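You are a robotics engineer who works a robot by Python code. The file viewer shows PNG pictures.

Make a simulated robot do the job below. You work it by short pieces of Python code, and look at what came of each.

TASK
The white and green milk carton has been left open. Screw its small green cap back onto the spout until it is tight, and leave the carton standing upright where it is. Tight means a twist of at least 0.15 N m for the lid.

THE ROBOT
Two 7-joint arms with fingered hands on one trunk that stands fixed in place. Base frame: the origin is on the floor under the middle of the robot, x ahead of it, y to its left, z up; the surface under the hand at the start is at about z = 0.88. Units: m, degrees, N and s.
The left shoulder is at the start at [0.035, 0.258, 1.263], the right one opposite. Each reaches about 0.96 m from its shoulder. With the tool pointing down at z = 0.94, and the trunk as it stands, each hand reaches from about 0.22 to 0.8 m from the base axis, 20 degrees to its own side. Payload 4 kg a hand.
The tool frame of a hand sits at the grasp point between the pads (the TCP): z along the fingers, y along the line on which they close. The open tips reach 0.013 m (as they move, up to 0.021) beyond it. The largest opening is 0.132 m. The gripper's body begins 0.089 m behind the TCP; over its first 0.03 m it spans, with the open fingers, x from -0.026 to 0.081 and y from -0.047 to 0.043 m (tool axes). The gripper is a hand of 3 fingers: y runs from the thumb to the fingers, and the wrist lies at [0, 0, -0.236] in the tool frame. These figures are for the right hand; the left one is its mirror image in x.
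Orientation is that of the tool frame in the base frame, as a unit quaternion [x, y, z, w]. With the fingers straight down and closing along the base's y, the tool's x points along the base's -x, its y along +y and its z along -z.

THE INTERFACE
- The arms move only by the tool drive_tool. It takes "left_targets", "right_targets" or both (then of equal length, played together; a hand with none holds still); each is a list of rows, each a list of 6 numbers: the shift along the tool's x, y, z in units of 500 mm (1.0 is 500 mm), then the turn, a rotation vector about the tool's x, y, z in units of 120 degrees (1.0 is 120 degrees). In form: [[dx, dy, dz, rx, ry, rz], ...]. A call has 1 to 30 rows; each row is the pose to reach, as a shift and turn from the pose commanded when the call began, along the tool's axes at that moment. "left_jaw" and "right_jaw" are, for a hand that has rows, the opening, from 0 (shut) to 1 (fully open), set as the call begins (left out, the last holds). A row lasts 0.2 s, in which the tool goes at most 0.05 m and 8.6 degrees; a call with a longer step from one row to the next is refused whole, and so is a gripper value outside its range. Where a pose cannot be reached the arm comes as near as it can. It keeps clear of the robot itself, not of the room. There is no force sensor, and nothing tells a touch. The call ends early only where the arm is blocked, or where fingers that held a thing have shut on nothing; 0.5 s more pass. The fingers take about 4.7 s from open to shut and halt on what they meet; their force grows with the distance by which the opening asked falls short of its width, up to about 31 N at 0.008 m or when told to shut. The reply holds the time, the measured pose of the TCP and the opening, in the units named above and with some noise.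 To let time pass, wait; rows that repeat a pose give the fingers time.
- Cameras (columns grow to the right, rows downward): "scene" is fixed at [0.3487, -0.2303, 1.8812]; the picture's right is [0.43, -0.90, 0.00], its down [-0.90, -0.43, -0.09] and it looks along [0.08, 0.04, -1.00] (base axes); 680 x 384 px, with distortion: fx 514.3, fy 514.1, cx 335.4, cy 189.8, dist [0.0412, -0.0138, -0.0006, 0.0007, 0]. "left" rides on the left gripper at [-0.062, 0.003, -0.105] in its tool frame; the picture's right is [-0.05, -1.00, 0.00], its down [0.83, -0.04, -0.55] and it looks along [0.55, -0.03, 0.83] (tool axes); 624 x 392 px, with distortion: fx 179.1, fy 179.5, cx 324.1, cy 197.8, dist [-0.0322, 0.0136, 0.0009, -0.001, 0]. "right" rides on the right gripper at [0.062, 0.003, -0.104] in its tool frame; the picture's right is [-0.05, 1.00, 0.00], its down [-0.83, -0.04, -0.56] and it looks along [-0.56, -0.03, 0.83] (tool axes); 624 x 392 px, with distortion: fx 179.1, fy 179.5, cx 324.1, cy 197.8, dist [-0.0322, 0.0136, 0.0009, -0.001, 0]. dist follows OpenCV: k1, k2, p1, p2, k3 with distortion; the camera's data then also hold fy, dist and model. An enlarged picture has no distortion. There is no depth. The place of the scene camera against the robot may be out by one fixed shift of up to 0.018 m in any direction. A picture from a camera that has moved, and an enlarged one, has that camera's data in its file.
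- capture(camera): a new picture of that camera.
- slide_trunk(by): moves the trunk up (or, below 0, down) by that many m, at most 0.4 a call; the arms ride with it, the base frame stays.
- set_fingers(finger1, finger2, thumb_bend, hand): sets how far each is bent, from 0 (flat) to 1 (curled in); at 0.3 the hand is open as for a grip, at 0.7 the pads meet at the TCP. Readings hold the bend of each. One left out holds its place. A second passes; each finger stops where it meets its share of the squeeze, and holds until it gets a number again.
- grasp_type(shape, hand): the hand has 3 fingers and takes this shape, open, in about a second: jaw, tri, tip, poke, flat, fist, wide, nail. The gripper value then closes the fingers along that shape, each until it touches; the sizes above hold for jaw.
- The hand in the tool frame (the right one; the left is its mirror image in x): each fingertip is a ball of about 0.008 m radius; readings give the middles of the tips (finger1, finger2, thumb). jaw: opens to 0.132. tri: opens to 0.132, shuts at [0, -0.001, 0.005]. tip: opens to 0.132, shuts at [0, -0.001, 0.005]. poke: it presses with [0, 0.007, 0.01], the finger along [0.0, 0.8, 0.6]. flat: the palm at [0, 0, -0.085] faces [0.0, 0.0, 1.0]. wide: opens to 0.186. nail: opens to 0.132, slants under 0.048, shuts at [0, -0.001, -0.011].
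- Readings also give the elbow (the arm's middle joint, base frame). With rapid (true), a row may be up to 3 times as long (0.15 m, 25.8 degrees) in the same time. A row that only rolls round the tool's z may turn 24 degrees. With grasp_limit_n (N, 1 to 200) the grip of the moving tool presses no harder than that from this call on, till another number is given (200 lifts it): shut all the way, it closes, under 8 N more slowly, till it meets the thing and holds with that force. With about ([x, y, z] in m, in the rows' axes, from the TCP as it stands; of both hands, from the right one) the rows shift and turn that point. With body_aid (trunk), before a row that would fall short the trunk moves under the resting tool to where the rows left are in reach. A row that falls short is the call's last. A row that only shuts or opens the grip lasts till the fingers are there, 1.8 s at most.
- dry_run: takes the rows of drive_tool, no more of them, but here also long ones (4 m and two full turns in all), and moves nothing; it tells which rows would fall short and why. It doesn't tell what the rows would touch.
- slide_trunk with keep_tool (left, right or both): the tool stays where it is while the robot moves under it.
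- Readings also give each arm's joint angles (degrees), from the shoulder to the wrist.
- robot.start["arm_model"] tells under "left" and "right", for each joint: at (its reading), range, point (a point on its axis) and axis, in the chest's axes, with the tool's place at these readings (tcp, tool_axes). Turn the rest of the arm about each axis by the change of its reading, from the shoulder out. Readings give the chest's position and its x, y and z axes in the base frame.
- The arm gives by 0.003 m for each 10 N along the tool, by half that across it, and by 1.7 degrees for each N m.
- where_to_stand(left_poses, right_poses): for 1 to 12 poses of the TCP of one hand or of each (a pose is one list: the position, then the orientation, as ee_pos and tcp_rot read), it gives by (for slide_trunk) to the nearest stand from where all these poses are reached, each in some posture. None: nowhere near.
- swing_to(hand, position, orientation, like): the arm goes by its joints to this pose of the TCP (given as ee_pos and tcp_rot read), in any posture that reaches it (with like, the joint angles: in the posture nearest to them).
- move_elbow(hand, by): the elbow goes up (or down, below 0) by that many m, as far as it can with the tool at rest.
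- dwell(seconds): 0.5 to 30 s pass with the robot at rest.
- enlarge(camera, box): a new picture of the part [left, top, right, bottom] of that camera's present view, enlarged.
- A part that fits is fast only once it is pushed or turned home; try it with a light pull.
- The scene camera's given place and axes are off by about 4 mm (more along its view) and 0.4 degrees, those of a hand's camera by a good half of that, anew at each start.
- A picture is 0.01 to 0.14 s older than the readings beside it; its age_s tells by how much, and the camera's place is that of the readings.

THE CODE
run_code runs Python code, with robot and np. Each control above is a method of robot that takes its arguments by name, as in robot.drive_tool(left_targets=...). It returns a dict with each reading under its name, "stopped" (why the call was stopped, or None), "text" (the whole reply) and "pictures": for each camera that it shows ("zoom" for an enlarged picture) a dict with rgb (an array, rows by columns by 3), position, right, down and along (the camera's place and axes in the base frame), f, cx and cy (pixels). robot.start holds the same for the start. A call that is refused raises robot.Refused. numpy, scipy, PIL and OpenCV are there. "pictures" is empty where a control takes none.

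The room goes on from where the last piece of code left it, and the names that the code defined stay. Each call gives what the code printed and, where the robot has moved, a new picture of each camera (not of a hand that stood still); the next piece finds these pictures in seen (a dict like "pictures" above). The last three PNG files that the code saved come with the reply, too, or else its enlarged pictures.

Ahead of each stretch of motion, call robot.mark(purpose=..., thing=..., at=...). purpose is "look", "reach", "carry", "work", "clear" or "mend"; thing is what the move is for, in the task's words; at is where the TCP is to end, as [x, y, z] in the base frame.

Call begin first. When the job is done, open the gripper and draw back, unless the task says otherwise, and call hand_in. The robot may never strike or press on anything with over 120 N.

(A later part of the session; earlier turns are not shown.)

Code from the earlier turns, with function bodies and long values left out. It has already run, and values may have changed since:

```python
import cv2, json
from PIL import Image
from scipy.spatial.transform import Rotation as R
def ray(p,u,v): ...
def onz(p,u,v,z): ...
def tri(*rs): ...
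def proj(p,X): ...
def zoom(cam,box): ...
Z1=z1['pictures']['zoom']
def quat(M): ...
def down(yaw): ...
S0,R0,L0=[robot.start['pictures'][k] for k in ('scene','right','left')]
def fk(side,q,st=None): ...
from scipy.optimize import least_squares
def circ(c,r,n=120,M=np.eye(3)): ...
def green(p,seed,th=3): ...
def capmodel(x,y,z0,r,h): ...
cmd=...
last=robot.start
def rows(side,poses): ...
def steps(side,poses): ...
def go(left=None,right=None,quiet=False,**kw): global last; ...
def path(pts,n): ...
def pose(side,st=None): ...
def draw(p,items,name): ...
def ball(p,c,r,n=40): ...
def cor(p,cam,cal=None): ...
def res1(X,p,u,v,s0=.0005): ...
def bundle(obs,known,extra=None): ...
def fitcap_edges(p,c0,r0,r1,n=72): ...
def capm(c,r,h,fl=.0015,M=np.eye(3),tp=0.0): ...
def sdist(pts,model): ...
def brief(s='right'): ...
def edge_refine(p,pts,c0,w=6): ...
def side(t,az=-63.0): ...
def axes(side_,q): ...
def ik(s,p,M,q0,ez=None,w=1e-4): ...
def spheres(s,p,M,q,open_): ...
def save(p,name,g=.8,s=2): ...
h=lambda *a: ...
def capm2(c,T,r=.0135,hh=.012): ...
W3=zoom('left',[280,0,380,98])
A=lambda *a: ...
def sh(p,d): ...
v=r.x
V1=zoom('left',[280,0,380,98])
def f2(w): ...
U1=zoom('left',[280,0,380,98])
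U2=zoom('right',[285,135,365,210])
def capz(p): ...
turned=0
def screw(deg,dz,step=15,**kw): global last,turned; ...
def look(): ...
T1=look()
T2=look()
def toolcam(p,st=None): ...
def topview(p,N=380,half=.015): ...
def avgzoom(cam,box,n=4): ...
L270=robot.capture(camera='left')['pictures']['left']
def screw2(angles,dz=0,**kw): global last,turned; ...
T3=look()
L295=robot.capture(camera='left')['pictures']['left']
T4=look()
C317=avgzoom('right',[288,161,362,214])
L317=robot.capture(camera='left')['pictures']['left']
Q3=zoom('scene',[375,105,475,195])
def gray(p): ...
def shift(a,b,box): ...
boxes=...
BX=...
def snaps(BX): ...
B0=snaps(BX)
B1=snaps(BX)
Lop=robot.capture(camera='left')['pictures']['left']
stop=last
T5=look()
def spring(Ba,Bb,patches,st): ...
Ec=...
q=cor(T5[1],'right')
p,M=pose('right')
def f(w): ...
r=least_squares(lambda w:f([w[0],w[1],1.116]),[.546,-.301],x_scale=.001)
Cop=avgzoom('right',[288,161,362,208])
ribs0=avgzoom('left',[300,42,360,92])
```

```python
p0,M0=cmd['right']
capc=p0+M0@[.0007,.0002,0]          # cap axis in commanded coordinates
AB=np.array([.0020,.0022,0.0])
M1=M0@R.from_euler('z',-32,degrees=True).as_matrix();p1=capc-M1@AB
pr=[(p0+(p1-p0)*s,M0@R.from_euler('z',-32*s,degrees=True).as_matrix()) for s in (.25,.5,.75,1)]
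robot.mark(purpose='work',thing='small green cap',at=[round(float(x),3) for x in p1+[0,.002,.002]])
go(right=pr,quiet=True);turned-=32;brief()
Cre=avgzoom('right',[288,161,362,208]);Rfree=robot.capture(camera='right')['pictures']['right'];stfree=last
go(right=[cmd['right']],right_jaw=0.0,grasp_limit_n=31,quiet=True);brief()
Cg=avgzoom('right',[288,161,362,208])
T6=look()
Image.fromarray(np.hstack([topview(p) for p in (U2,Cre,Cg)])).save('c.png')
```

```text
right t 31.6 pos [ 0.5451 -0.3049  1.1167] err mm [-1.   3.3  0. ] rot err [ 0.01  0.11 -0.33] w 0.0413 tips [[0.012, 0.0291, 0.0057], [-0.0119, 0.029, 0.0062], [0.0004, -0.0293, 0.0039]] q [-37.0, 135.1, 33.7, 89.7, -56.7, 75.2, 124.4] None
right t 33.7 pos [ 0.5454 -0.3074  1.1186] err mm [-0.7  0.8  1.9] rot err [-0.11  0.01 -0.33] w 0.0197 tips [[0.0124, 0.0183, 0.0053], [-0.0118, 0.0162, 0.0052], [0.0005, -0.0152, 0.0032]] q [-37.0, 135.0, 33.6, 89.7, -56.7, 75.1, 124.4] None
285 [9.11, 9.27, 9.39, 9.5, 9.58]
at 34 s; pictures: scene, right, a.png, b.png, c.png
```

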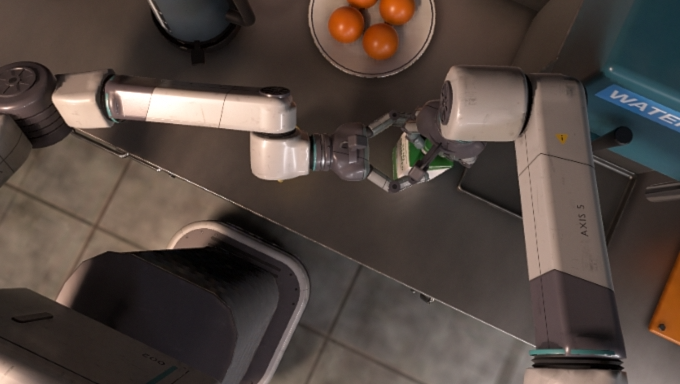

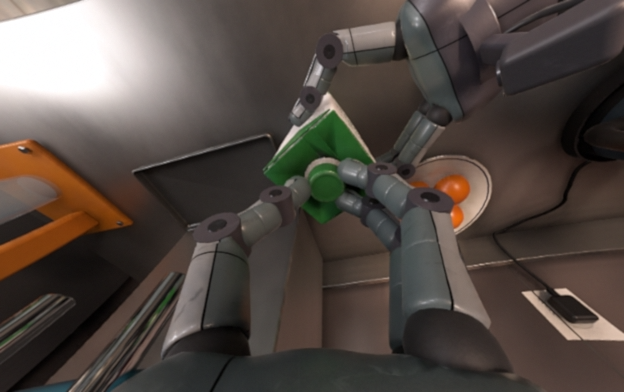

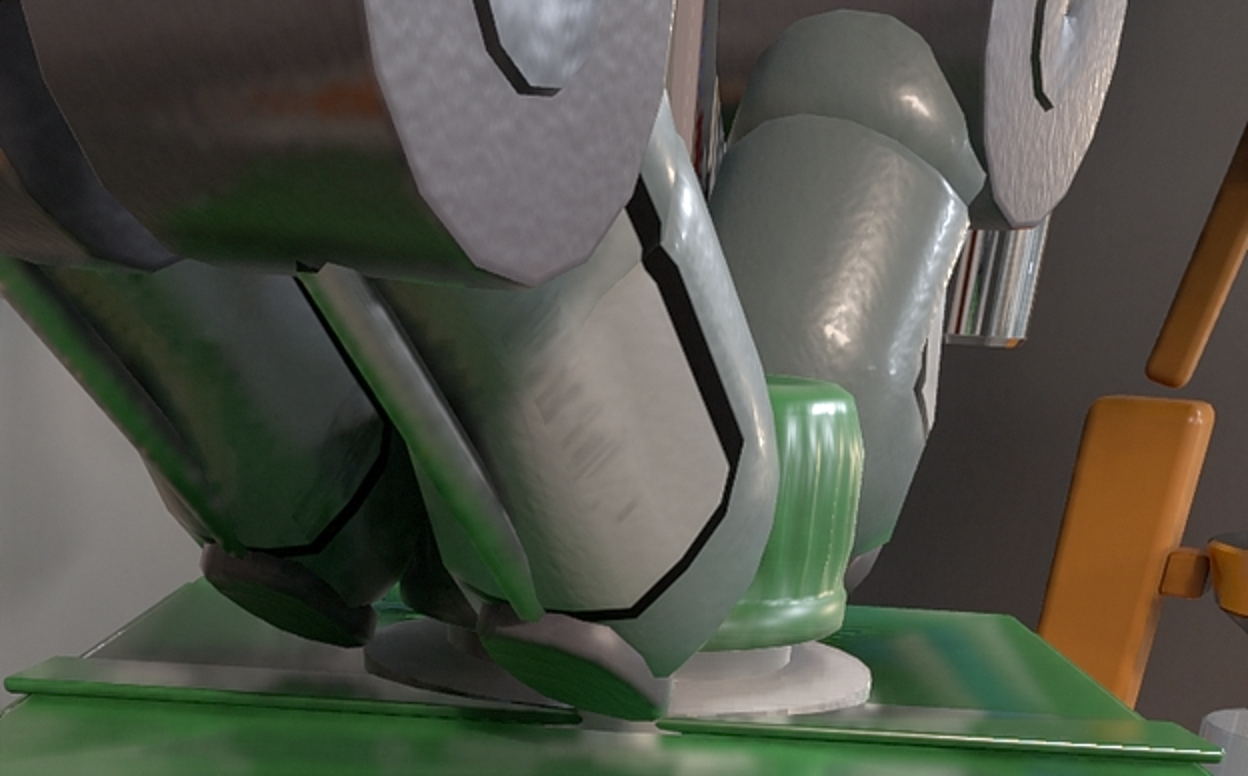

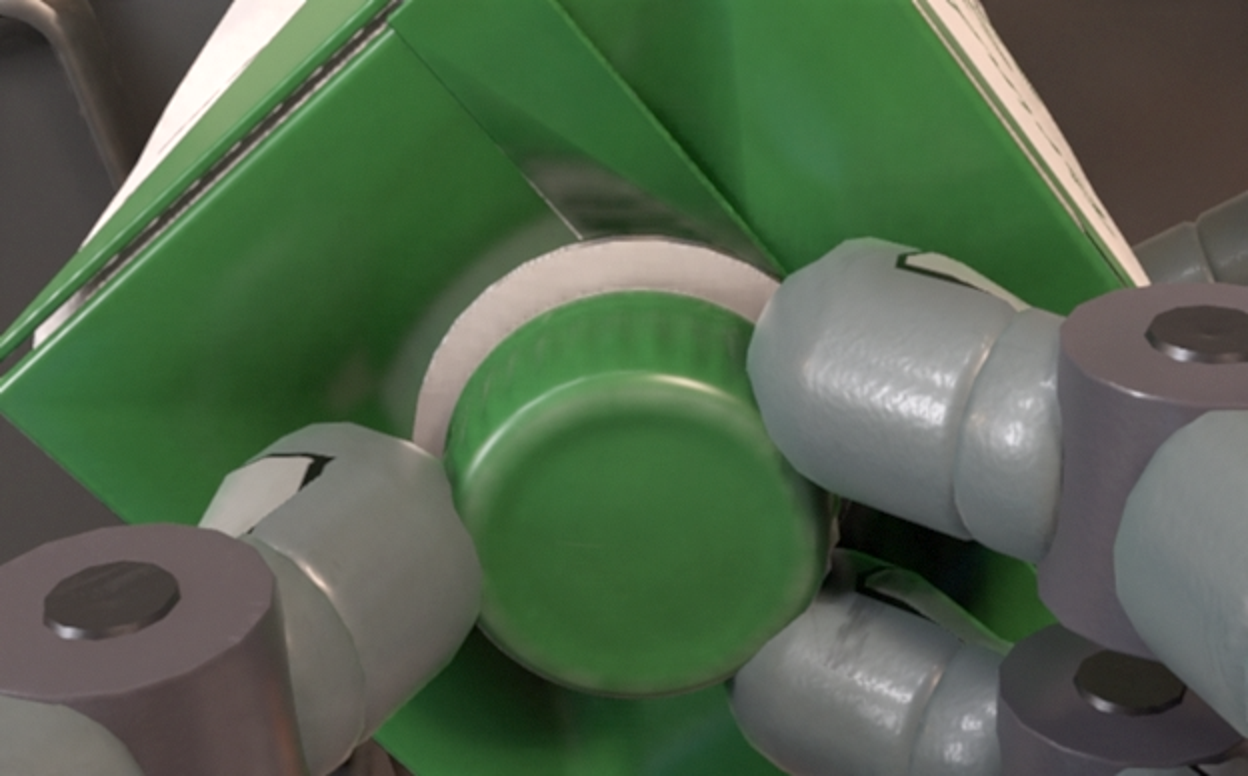

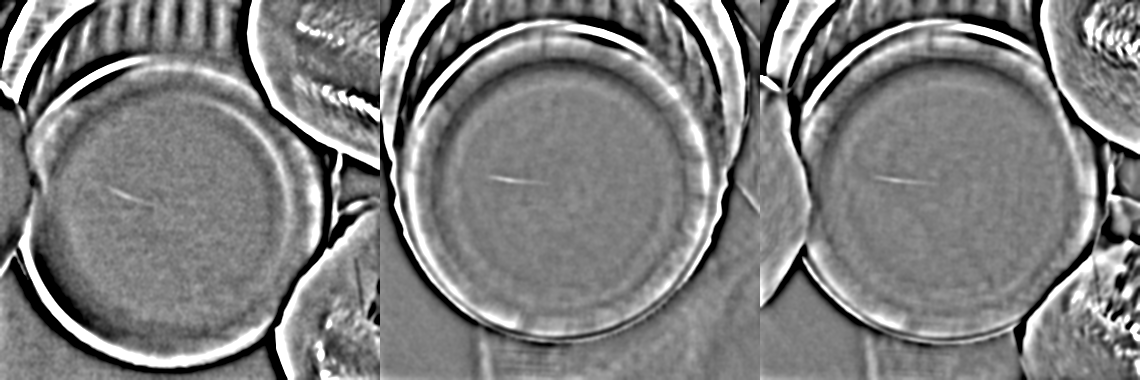

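```python
Rg=seen['right'];Lg=robot.capture(camera='left')['pictures']['left'];stg=last
screw2([3,6,9,12])
Ct=avgzoom('right',[288,161,362,208]);Lt=robot.capture(camera='left')['pictures']['left']
T7=look()
Image.fromarray(np.hstack([topview(p) for p in (Cg,Ct)])).resize((1520,760)).save('c.png')
print(shift(T6[0],T7[0],(578,160,612,300)))
for k,b in boxes.items(): print(k,shift(Lg,Lt,b)[0].round(2),shift(Lop,L295,b)[0].round(2))
```

```text
right t 34.8 pos [ 0.5444 -0.3047  1.1182] err mm [-1.1  3.7  1.5] rot err [-0.22  0.05 -0.51] w 0.0196 tips [[0.0124, 0.0179, 0.0044], [-0.0118, 0.0162, 0.0052], [0.0005, -0.0152, 0.0032]] q [-35.6, 135.8, 31.5, 90.2, -55.3, 74.1, 135.5] None
left t 34.8 pos [ 0.5415 -0.2964  1.0427] err mm [-1.8  2.2  1.5] rot err [0.45 0.13 0.18] w 0.0617 tips [[-0.012, 0.0377, 0.0054], [0.0119, 0.0384, 0.0048], [-0.0004, -0.0408, 0.0039]] q [65.4, 8.4, -77.2, 83.7, -151.5, 14.8, -57.9] None
297 [9.11, 9.27, 9.39, 9.5, 9.58]
(array([-5.729 ,  0.0139], dtype=float32), 0.9903518038943375)
sockets [-2.49 -0.3 ] [-2.21  0.52]
dish [-3.   -0.39] [-2.75  0.4 ]
washer [-2.03 -0.73] [-2.03  0.02]
juicer [-0.36  0.22] [-1.04  0.06]
orange1 [-0.36  0.92] [0.14 1.05]
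orange2 [-1.99  1.64] [-1.81  1.44]
wall [-1.38  0.68] [-0.66  0.3 ]
carton top [-0.49  0.07] [-1.54 -0.85]
carton low [-0.35 -0.14] [-0.12  0.65]
at 35 s; pictures: scene, right, a.png, b.png, c.png
```

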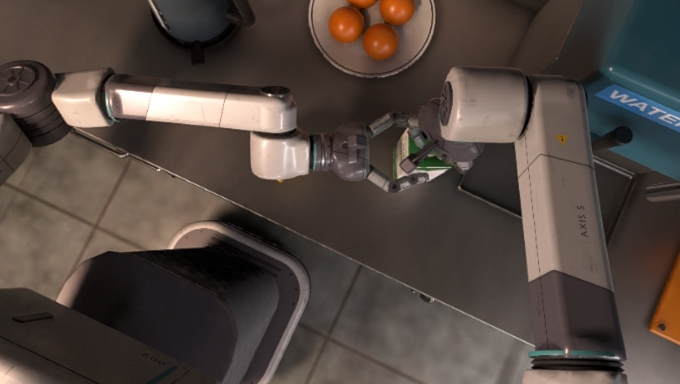

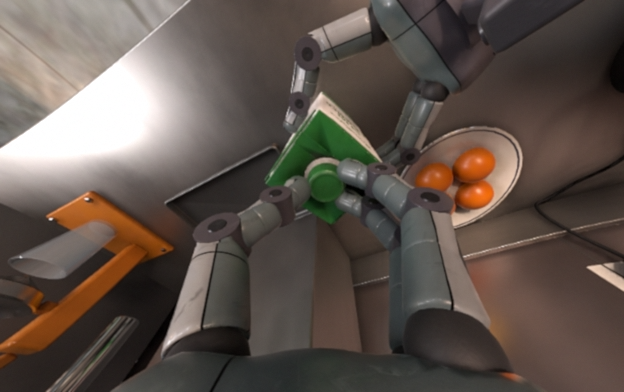

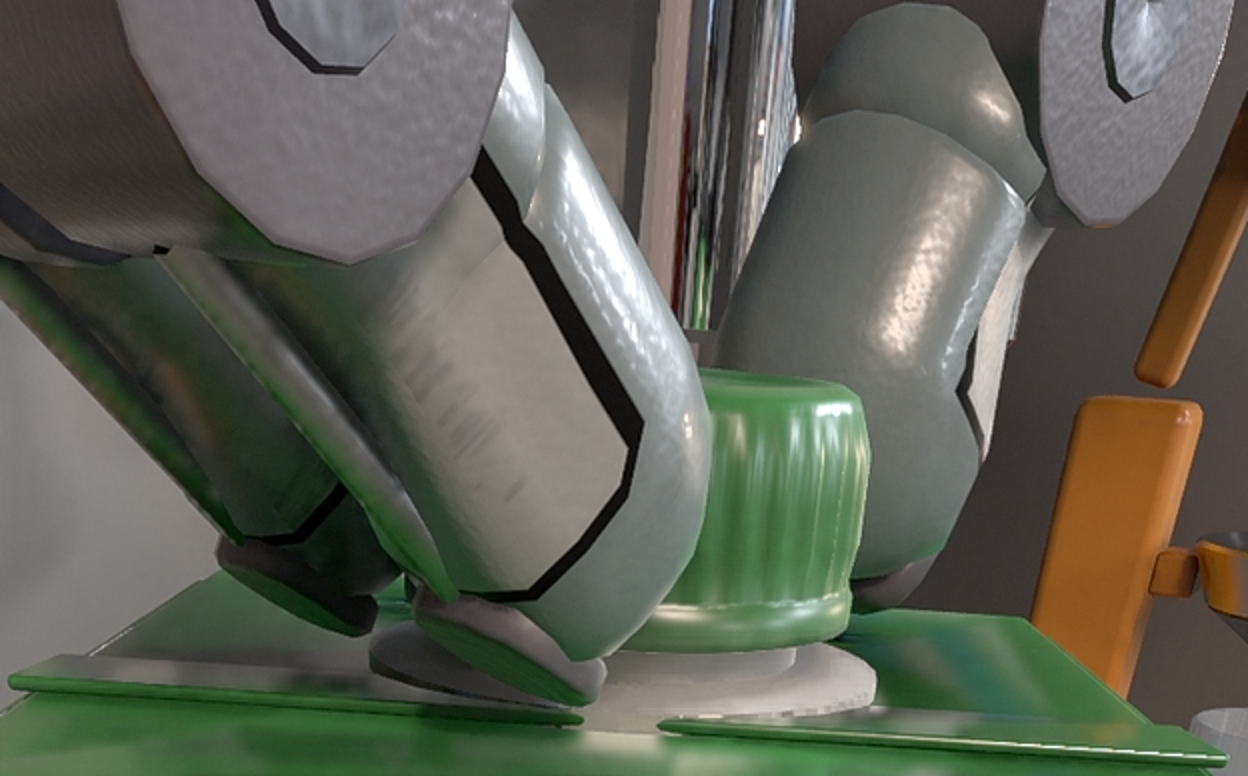

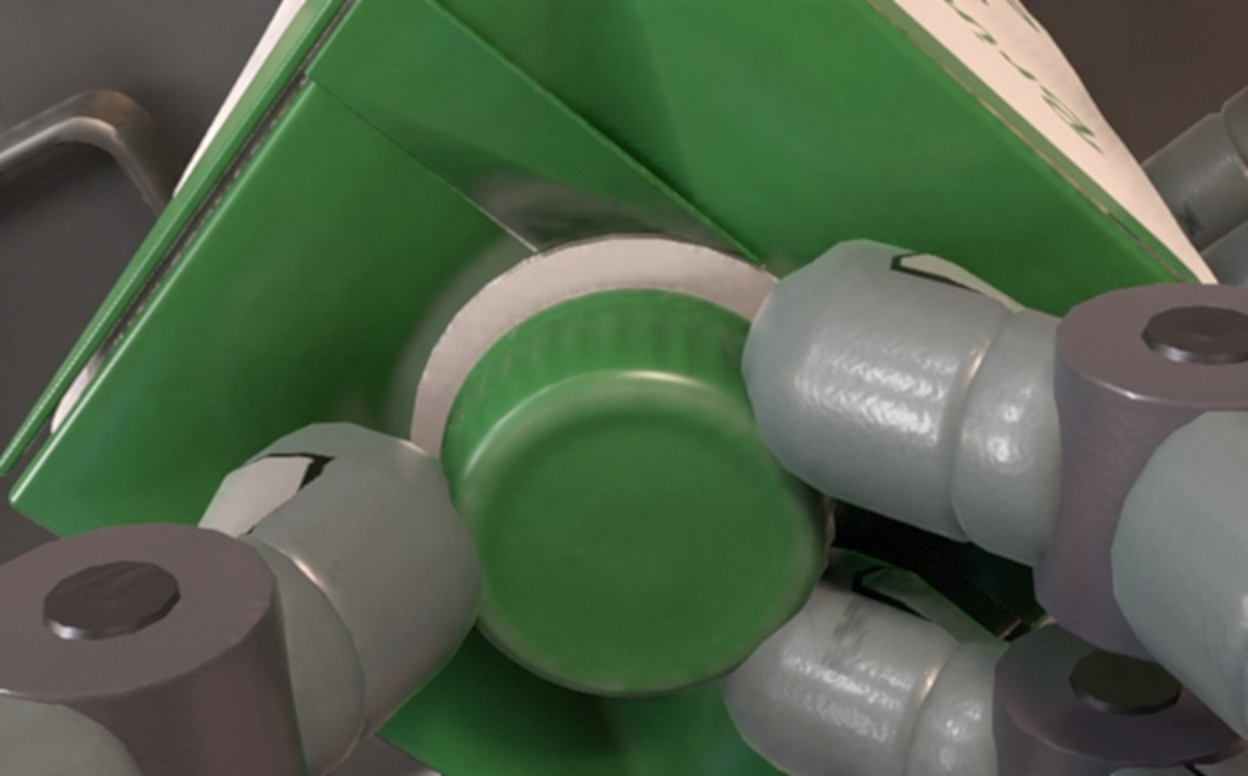

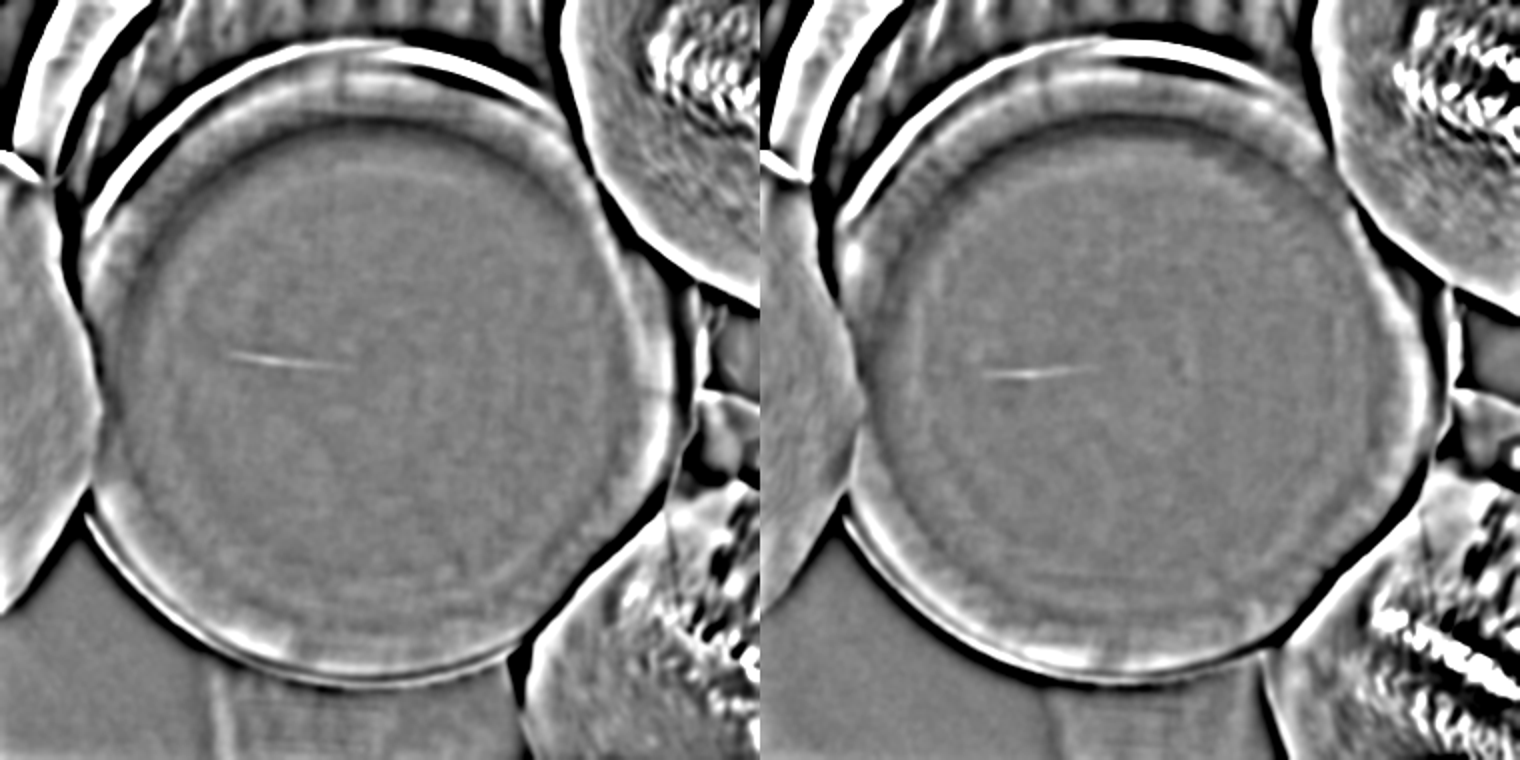

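```python
BX={'juicer':[40,185,110,235],'juicer2':[135,225,185,265],'tray':[155,180,205,215],'oranges':[440,120,530,215],'socket':[575,245,624,285]}
B0=snaps(BX)
LX={'sock':[520,45,580,85],'dish':[540,160,600,200],'juicer':[405,115,445,148],'orange':[0,240,140,370]}
snapL=lambda:{k:avgzoom('left',b,2) for k,b in LX.items()}
BL0=snapL()
robot.mark(purpose='clear',thing='small green cap',at=[.47,-.42,1.22])
go(right=[cmd['right']],right_jaw=.34,quiet=True);brief();brief('left')
B1=snaps(BX);BL1=snapL();stop2=last;Lop2=robot.capture(camera='left')['pictures']['left']
Cop2=avgzoom('right',[288,161,362,208]);ribs1=avgzoom('left',[300,42,360,92])
def mosaic(Bs): return np.vstack([np.hstack([B[k]['rgb'][::2,::2] for k in B]) for B in Bs]).astype(np.uint8)
Image.fromarray(mosaic((B0,B1))).save('a.png');Image.fromarray(mosaic((BL0,BL1))).save('b.png')
Image.fromarray(np.vstack([np.hstack([ribs0['rgb'],ribs1['rgb']]),np.hstack([Ct['rgb'],Cop2['rgb']])]).astype(np.uint8)).save('c.png')
```

```text
right t 36.2 pos [ 0.5457 -0.3077  1.12  ] err mm [0.2 0.7 3.3] rot err [-0.11  0.02 -0.16] w 0.0452 tips [[0.0116, 0.0297, 0.005], [-0.0119, 0.0304, 0.0048], [-0.0003, -0.0317, 0.0038]] q [-35.6, 135.9, 31.5, 90.0, -55.2, 74.3, 135.7] None
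left t 36.2 pos [ 0.5418 -0.2962  1.0425] err mm [-1.5  2.4  1.3] rot err [0.21 0.17 0.05] w 0.0617 tips [[-0.012, 0.0377, 0.0054], [0.0119, 0.0384, 0.0048], [-0.0004, -0.0408, 0.0039]] q [65.1, 8.3, -76.9, 83.7, -151.8, 15.1, -57.8] None
at 36 s; pictures: scene, right, a.png, b.png, c.png
```

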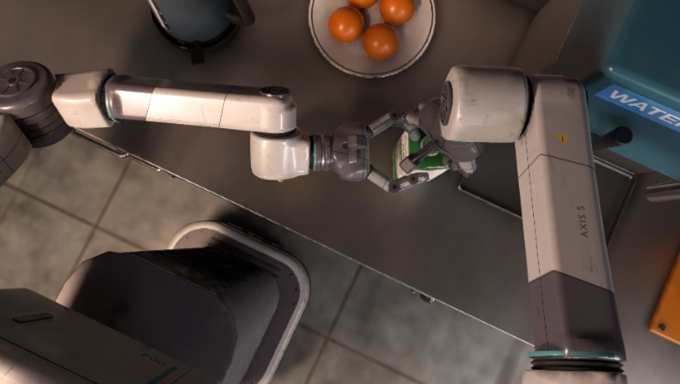

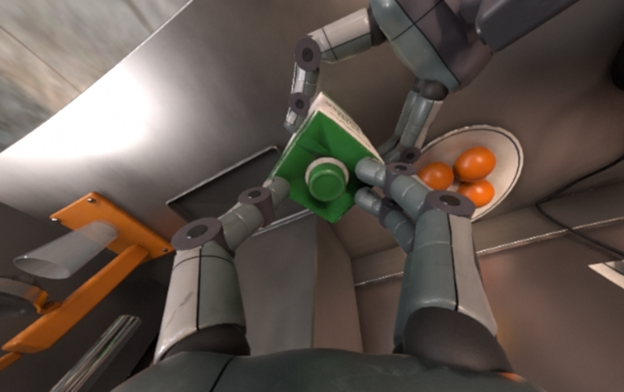

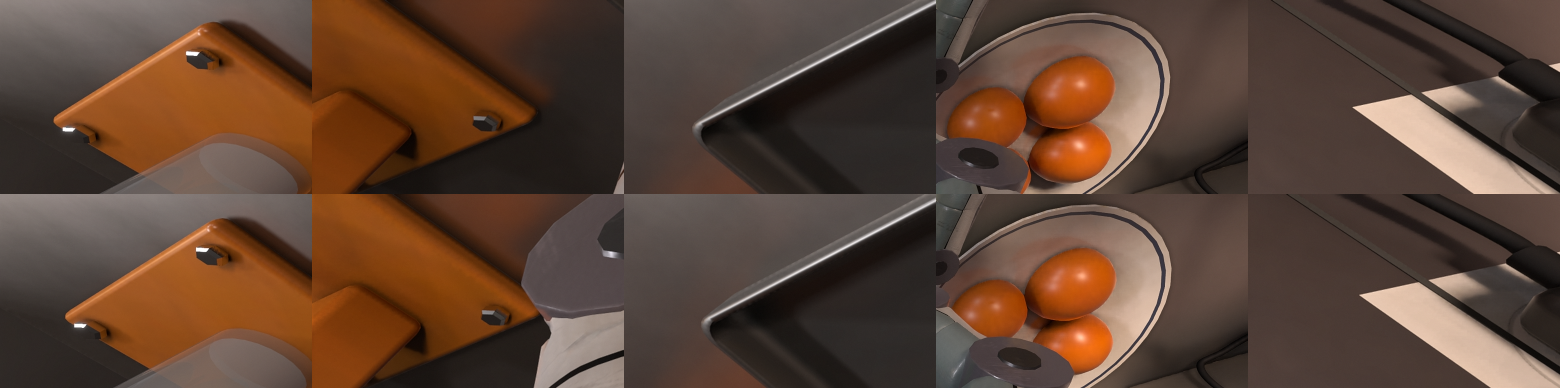

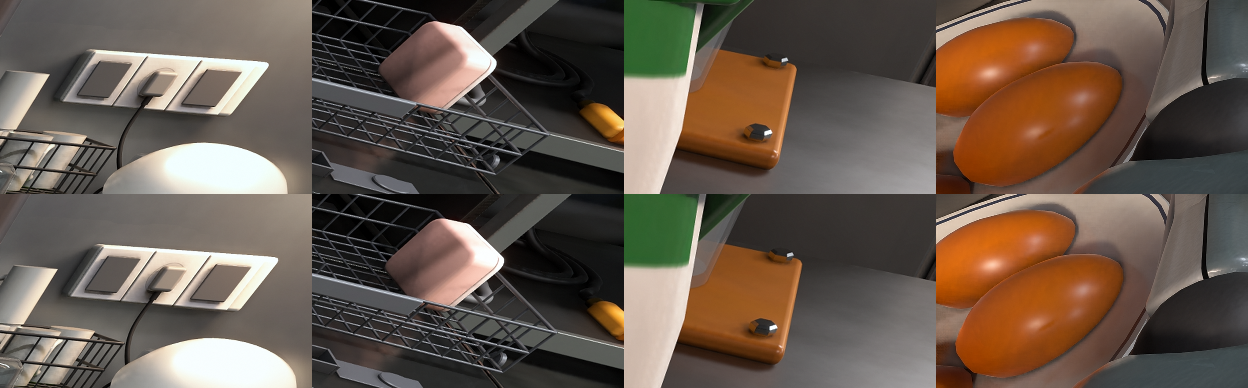

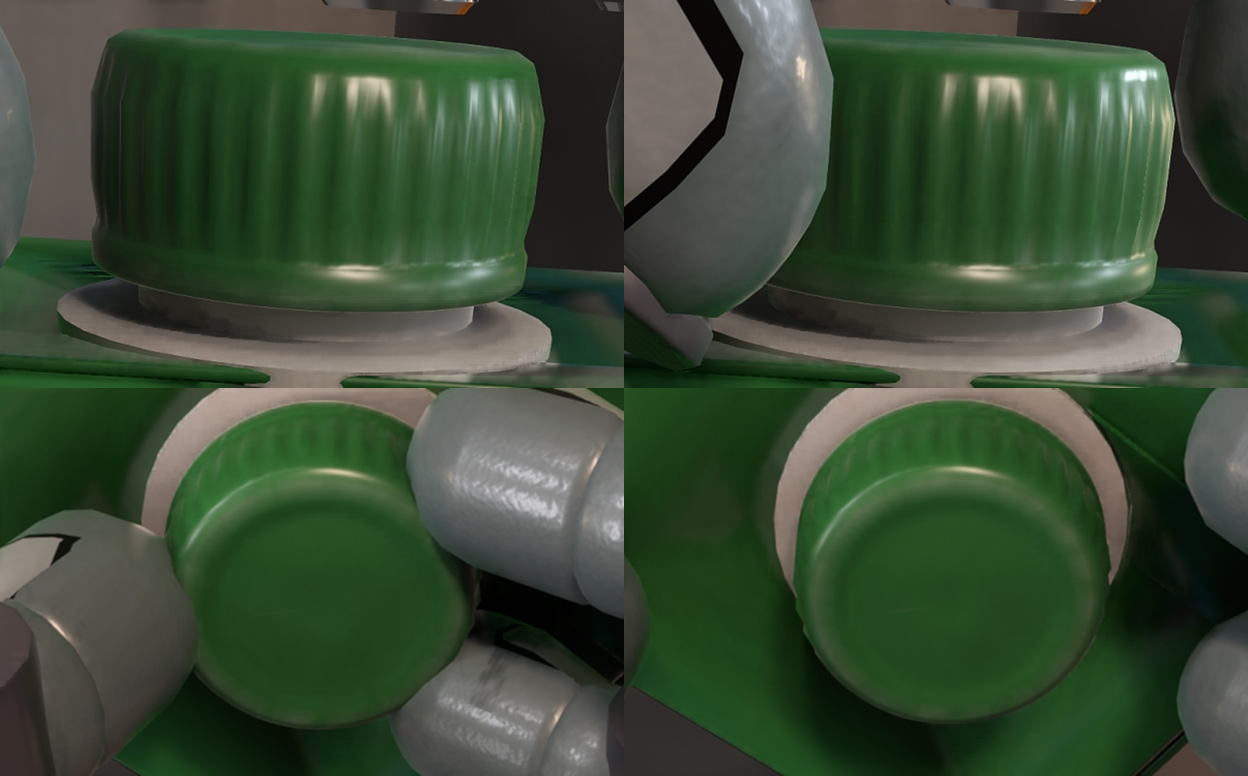

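```python
def shift(a,b,box,w=32):
    l,t,r_,bt=box;ga,gb=gray(a),gray(b);W=np.array([[1,0,l],[0,1,t]],np.float32)
    m=cv2.matchTemplate(gb[max(t-w,0):bt+w,max(l-w,0):r_+w],ga[t:bt,l:r_],cv2.TM_CCOEFF_NORMED);y,x=np.unravel_index(m.argmax(),m.shape)
    W[0,2]=max(l-w,0)+x;W[1,2]=max(t-w,0)+y
    c,W=cv2.findTransformECC(ga[t:bt,l:r_].copy(),gb,W,cv2.MOTION_TRANSLATION,(3,100,1e-6),None,1)
    return np.array([W[0,2]-l,W[1,2]-t]),c
def spring(s,Ba,Bb,patches,st):
    p,M=pose(s,st);O=[]
    for k,box,z in patches:
        d,c=shift(Bb[k],Ba[k],box);q=cor(Bb[k],s);uv=np.array([(box[0]+box[2])/2,(box[1]+box[3])/2])
        o,dd=ray(q,*uv);x=onz(q,*uv,z) if z>0 else o-z*dd
        O.append((q,x,uv+d));print(k,d.round(2),round(c,3),x.round(2))
    def f(v):
        T=R.from_rotvec(v[3:]).as_matrix()
        return np.concatenate([(proj(q,p+T.T@(x-p-v[:3]))[0]-uv)/.3 for q,x,uv in O])
    r=least_squares(f,np.zeros(6),x_scale=.001);sd=np.sqrt(np.diag(np.linalg.inv(r.jac.T@r.jac)))
    print(s,'loaded minus free (base axes): mm',(r.x[:3]*1e3).round(2),'deg',np.degrees(r.x[3:]).round(3),'sd',np.degrees(sd[3:]).round(3),'Nm',np.degrees(r.x[5])/1.7,'res',r.fun.round(1))
spring('right',B0,B1,[('juicer',(380,40,470,155),.89),('juicer',(120,225,225,305),.885),('juicer2',(320,215,410,280),.89),('tray',(135,215,220,300),.895),('oranges',(180,105,365,260),.93),('oranges',(340,25,480,130),.9),('socket',(200,175,300,240),-.65)],stop2)
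spring('left',BL0,BL1,[('sock',(140,90,570,240),-2.5),('dish',(140,40,400,240),-1.6),('juicer',(240,235,340,345),.89),('juicer',(280,100,365,160),.89),('orange',(40,110,390,380),.93)],stop2)
```

```text
juicer [-18.9   -4.33] 0.988 [ 0.46 -0.85  0.89]
juicer [-22.72  -4.3 ] 0.99 [ 0.46 -1.    0.88]
juicer2 [-16.8   -0.22] 0.995 [ 0.65 -0.86  0.89]
tray [-17.69  -2.35] 0.996 [ 0.54 -0.7   0.9 ]
oranges [-1.69  3.92] 0.986 [ 0.72 -0.09  0.93]
oranges [-2.55  4.46] 0.997 [ 0.71 -0.02  0.9 ]
socket [-13.74  12.56] 0.999 [1.   0.06 1.  ]
right loaded minus free (base axes): mm [ 0.32  0.23 -1.34] deg [0.07  0.017 0.305] sd [0.011 0.019 0.006] Nm 0.1794736275802892 res [ 0.3 -0.2  0.7  0.5 -0.9  0.6 -0.4 -0.7 -0.5  0.5  1.5  1.1 -0.1 -0.6]
sock [-17.12  -2.1 ] 0.974 [-0.3  -2.58  1.06]
dish [-14.12  -6.58] 0.971 [-0.3  -1.51  0.64]
juicer [-10.24  -1.82] 0.994 [ 0.46 -0.85  0.89]
juicer [-10.88  -1.68] 0.996 [ 0.46 -0.99  0.89]
orange [-3.69  4.96] 0.884 [ 0.7  -0.15  0.93]
left loaded minus free (base axes): mm [-0.4  -0.34  0.16] deg [-0.011 -0.059 -0.25 ] sd [0.007 0.011 0.004] Nm -0.14679205231510895 res [-0.  -0.2 -0.2 -0.2  0.1  0.3  0.2  0.2 -0.2 -0.3]
at 36 s; pictures: none, as the robot has not moved
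```

```python
pt=[('f',(525,50,572,78),-2.5),('f',(530,76,615,105),-2.3),('f',(500,115,580,200),-1.7),('f',(545,162,600,200),-1.6),('f',(40,275,135,360),.93),('f',(10,245,100,290),.93),('f',(440,120,475,150),.881)]
import io,contextlib
for nm,L in (('270',L270),('295',L295),('317',L317),('open',Lop),('final',Lt),('open2',Lop2)):
    s=io.StringIO()
    with contextlib.redirect_stdout(s): spring('left',{'f':L},{'f':Lg},pt,stg)
    print(nm,s.getvalue().splitlines()[7][:150])
brief('left');brief()
p0,M0=cmd['right'];q0,N0=cmd['left']
n=9
PR=path([p0,p0+[0,0,.03],p0+[-.025,-.025,.07],p0+[-.09,-.09,.10]],n);pr=[(p,M0) for p in PR]
pl=[(q0+s*(-.115*N0[:,2]+[0,0,.035]),N0) for s in (0,0,0,0,.12,.35,.6,.85,1)]
print(PR,steps('right',pr),steps('left',pl))
print(robot.dry_run(left_targets=rows('left',pl),right_targets=rows('right',pr))['text'])
```

```text
270 left loaded minus free (base axes): mm [ 1.13  0.38 -0.01] deg [-0.05   0.178 -0.026] sd [0.05  0.087 0.029] Nm -0.015308551796554314 res [-0.   0.1  
295 left loaded minus free (base axes): mm [1.21 0.37 0.14] deg [-0.034  0.17  -0.265] sd [0.051 0.088 0.029] Nm -0.15576357613507189 res [-0.1  0.1  0.1 
317 left loaded minus free (base axes): mm [ 2.65 -0.48  0.23] deg [-0.044  0.253 -0.249] sd [0.051 0.088 0.029] Nm -0.1464556572951435 res [-0.1  0.  -0.
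open left loaded minus free (base axes): mm [-0.13  0.03  0.05] deg [-0.008 -0.011 -0.004] sd [0.05  0.087 0.029] Nm -0.002338842355382274 res [ 0.1  0.  -
final left loaded minus free (base axes): mm [-0.2   0.26  0.06] deg [ 0.007 -0.008 -0.34 ] sd [0.051 0.088 0.029] Nm -0.19990661549964414 res [-0.3  0.4  0
open2 left loaded minus free (base axes): mm [-0.19  0.06  0.14] deg [ 0.007  0.004 -0.084] sd [0.05  0.087 0.029] Nm -0.049185711491847674 res [ 0.   0.1  
left t 36.2 pos [ 0.5418 -0.2962  1.0425] err mm [-1.5  2.4  1.3] rot err [0.21 0.17 0.05] w 0.0617 tips [[-0.012, 0.0377, 0.0054], [0.0119, 0.0384, 0.0048], [-0.0004, -0.0408, 0.0039]] q [65.1, 8.3, -76.9, 83.7, -151.8, 15.1, -57.8] None
right t 36.2 pos [ 0.5457 -0.3077  1.12  ] err mm [0.2 0.7 3.3] rot err [-0.11  0.02 -0.16] w 0.0452 tips [[0.0116, 0.0297, 0.005], [-0.0119, 0.0304, 0.0048], [-0.0003, -0.0317, 0.0038]] q [-35.6, 135.9, 31.5, 90.0, -55.2, 74.3, 135.7] None
[[ 0.5464 -0.3075  1.1371]
 [ 0.5431 -0.3109  1.1557]
 [ 0.5344 -0.3195  1.1717]
 [ 0.5226 -0.3313  1.1848]
 [ 0.5098 -0.3442  1.195 ]
 [ 0.4966 -0.3574  1.2026]
 [ 0.483  -0.3709  1.2083]
 [ 0.4693 -0.3846  1.2128]
 [ 0.4555 -0.3984  1.2167]] (np.float64(0.021214754250538807), np.float64(0.0)) (np.float64(0.03126486222542144), np.float64(0.0))
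every row is in reach
left fingertips at the last pose, as now bent (base frame): [[0.527, -0.184, 1.107], [0.526, -0.181, 1.083], [0.455, -0.217, 1.095]]
right fingertips at the last pose, as now bent (base frame): [[0.455, -0.364, 1.214], [0.477, -0.372, 1.214], [0.442, -0.425, 1.215]]
at 36 s; pictures: scene
```

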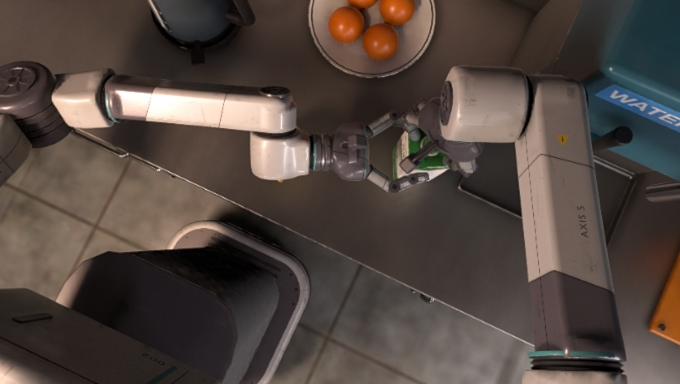

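```python
robot.mark(purpose='clear',thing='white and green milk carton',at=[round(float(x),3) for x in PR[-1]])
go(left=pl,right=pr,left_jaw=1.0,right_jaw=.6,quiet=True);brief();brief('left')
F1=zoom('scene',[375,105,475,195]);F2=zoom('left',[285,70,375,130]);F3=zoom('left',[200,60,450,260])
Image.fromarray(np.hstack([Z1['rgb'],F1['rgb']])).save('a.png')
Image.fromarray(np.hstack([F2['rgb'],F3['rgb']])).save('b.png')
Image.fromarray(np.hstack([S0['rgb'],robot.capture(camera='scene')['pictures']['scene']['rgb']])).save('c.png')
```

```text
right t 39.2 pos [ 0.454  -0.3976  1.2191] err mm [-1.5  0.8  2.4] rot err [-0.11  0.02 -0.27] w 0.0773 tips [[0.0119, 0.0465, 0.0039], [-0.0123, 0.0471, 0.0052], [-0.0001, -0.0483, 0.0036]] q [-11.9, 118.2, 26.2, 97.6, -62.2, 93.4, 131.7] None
left t 39.2 pos [ 0.49   -0.1985  1.0949] err mm [-1.1 -1.   1.7] rot err [ 0.04  0.24 -0.  ] w 0.1319 tips [[-0.0128, 0.0739, 0.0049], [0.0123, 0.0731, 0.0065], [0.0002, -0.0755, 0.0038]] q [60.1, 25.5, -69.1, 108.5, -146.0, 24.3, -62.7] None
at 39 s; pictures: scene, right, left, a.png, b.png, c.png
```

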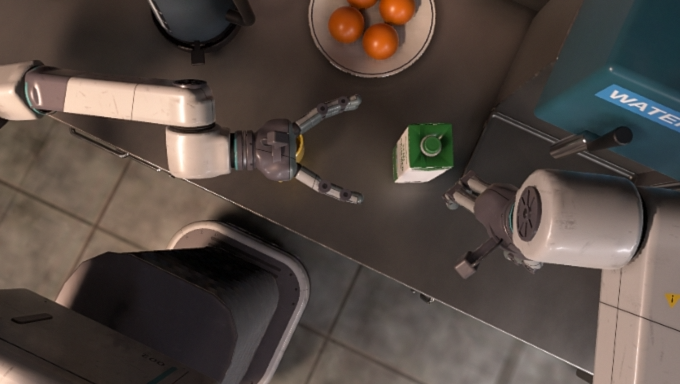

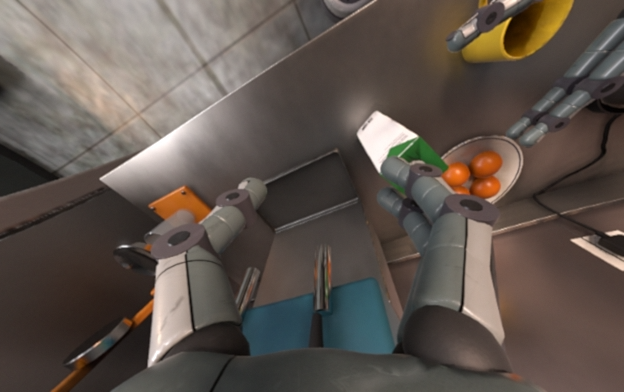

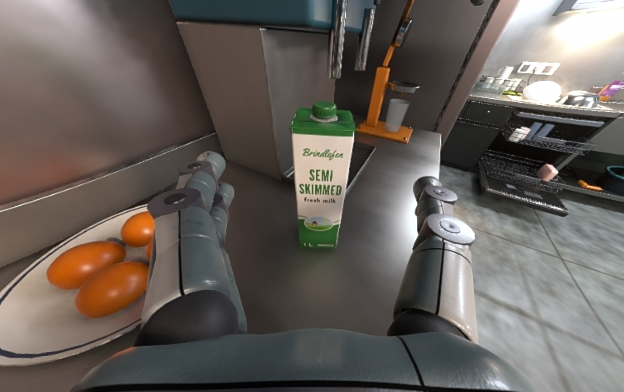

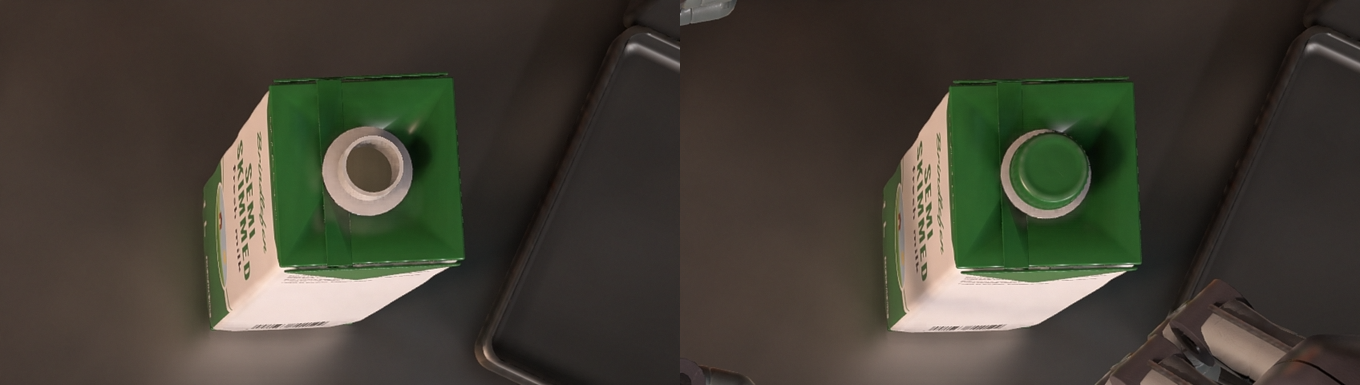

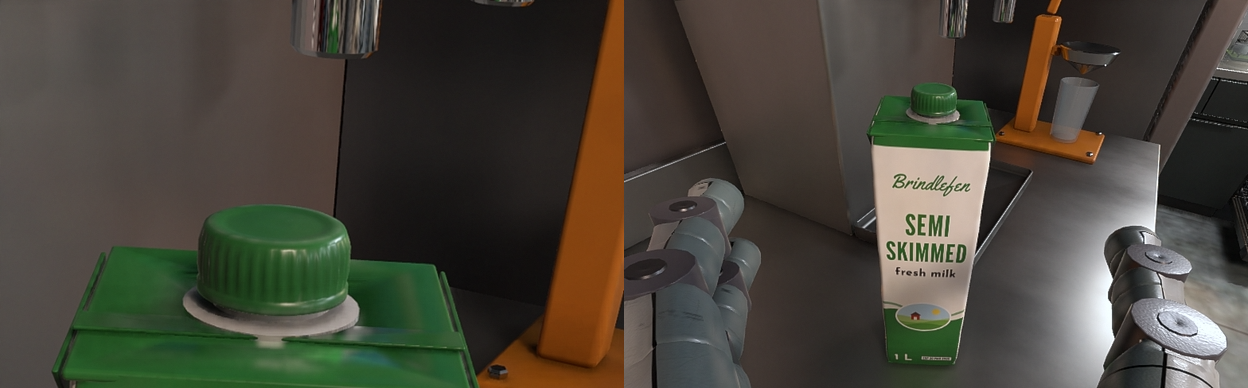

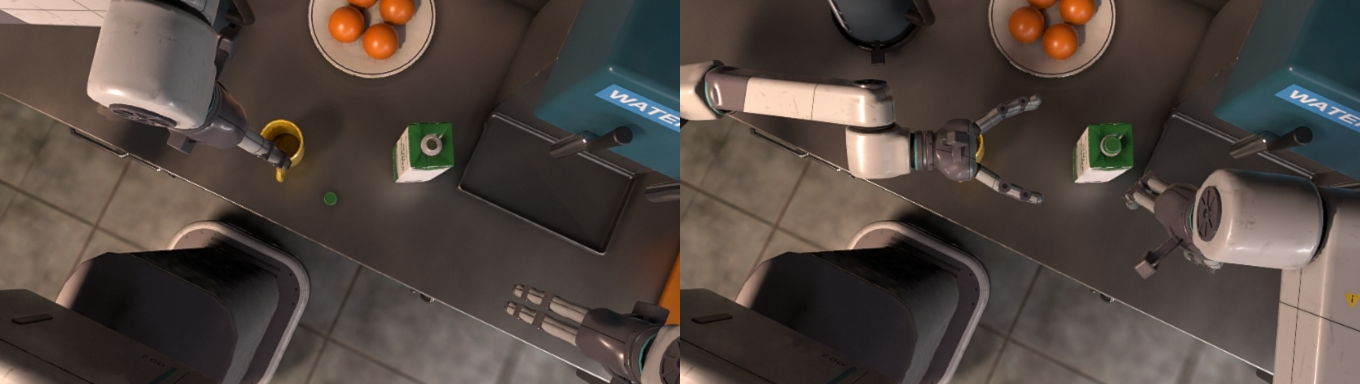

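Request:
hand_in()

```text
Handed in.
```

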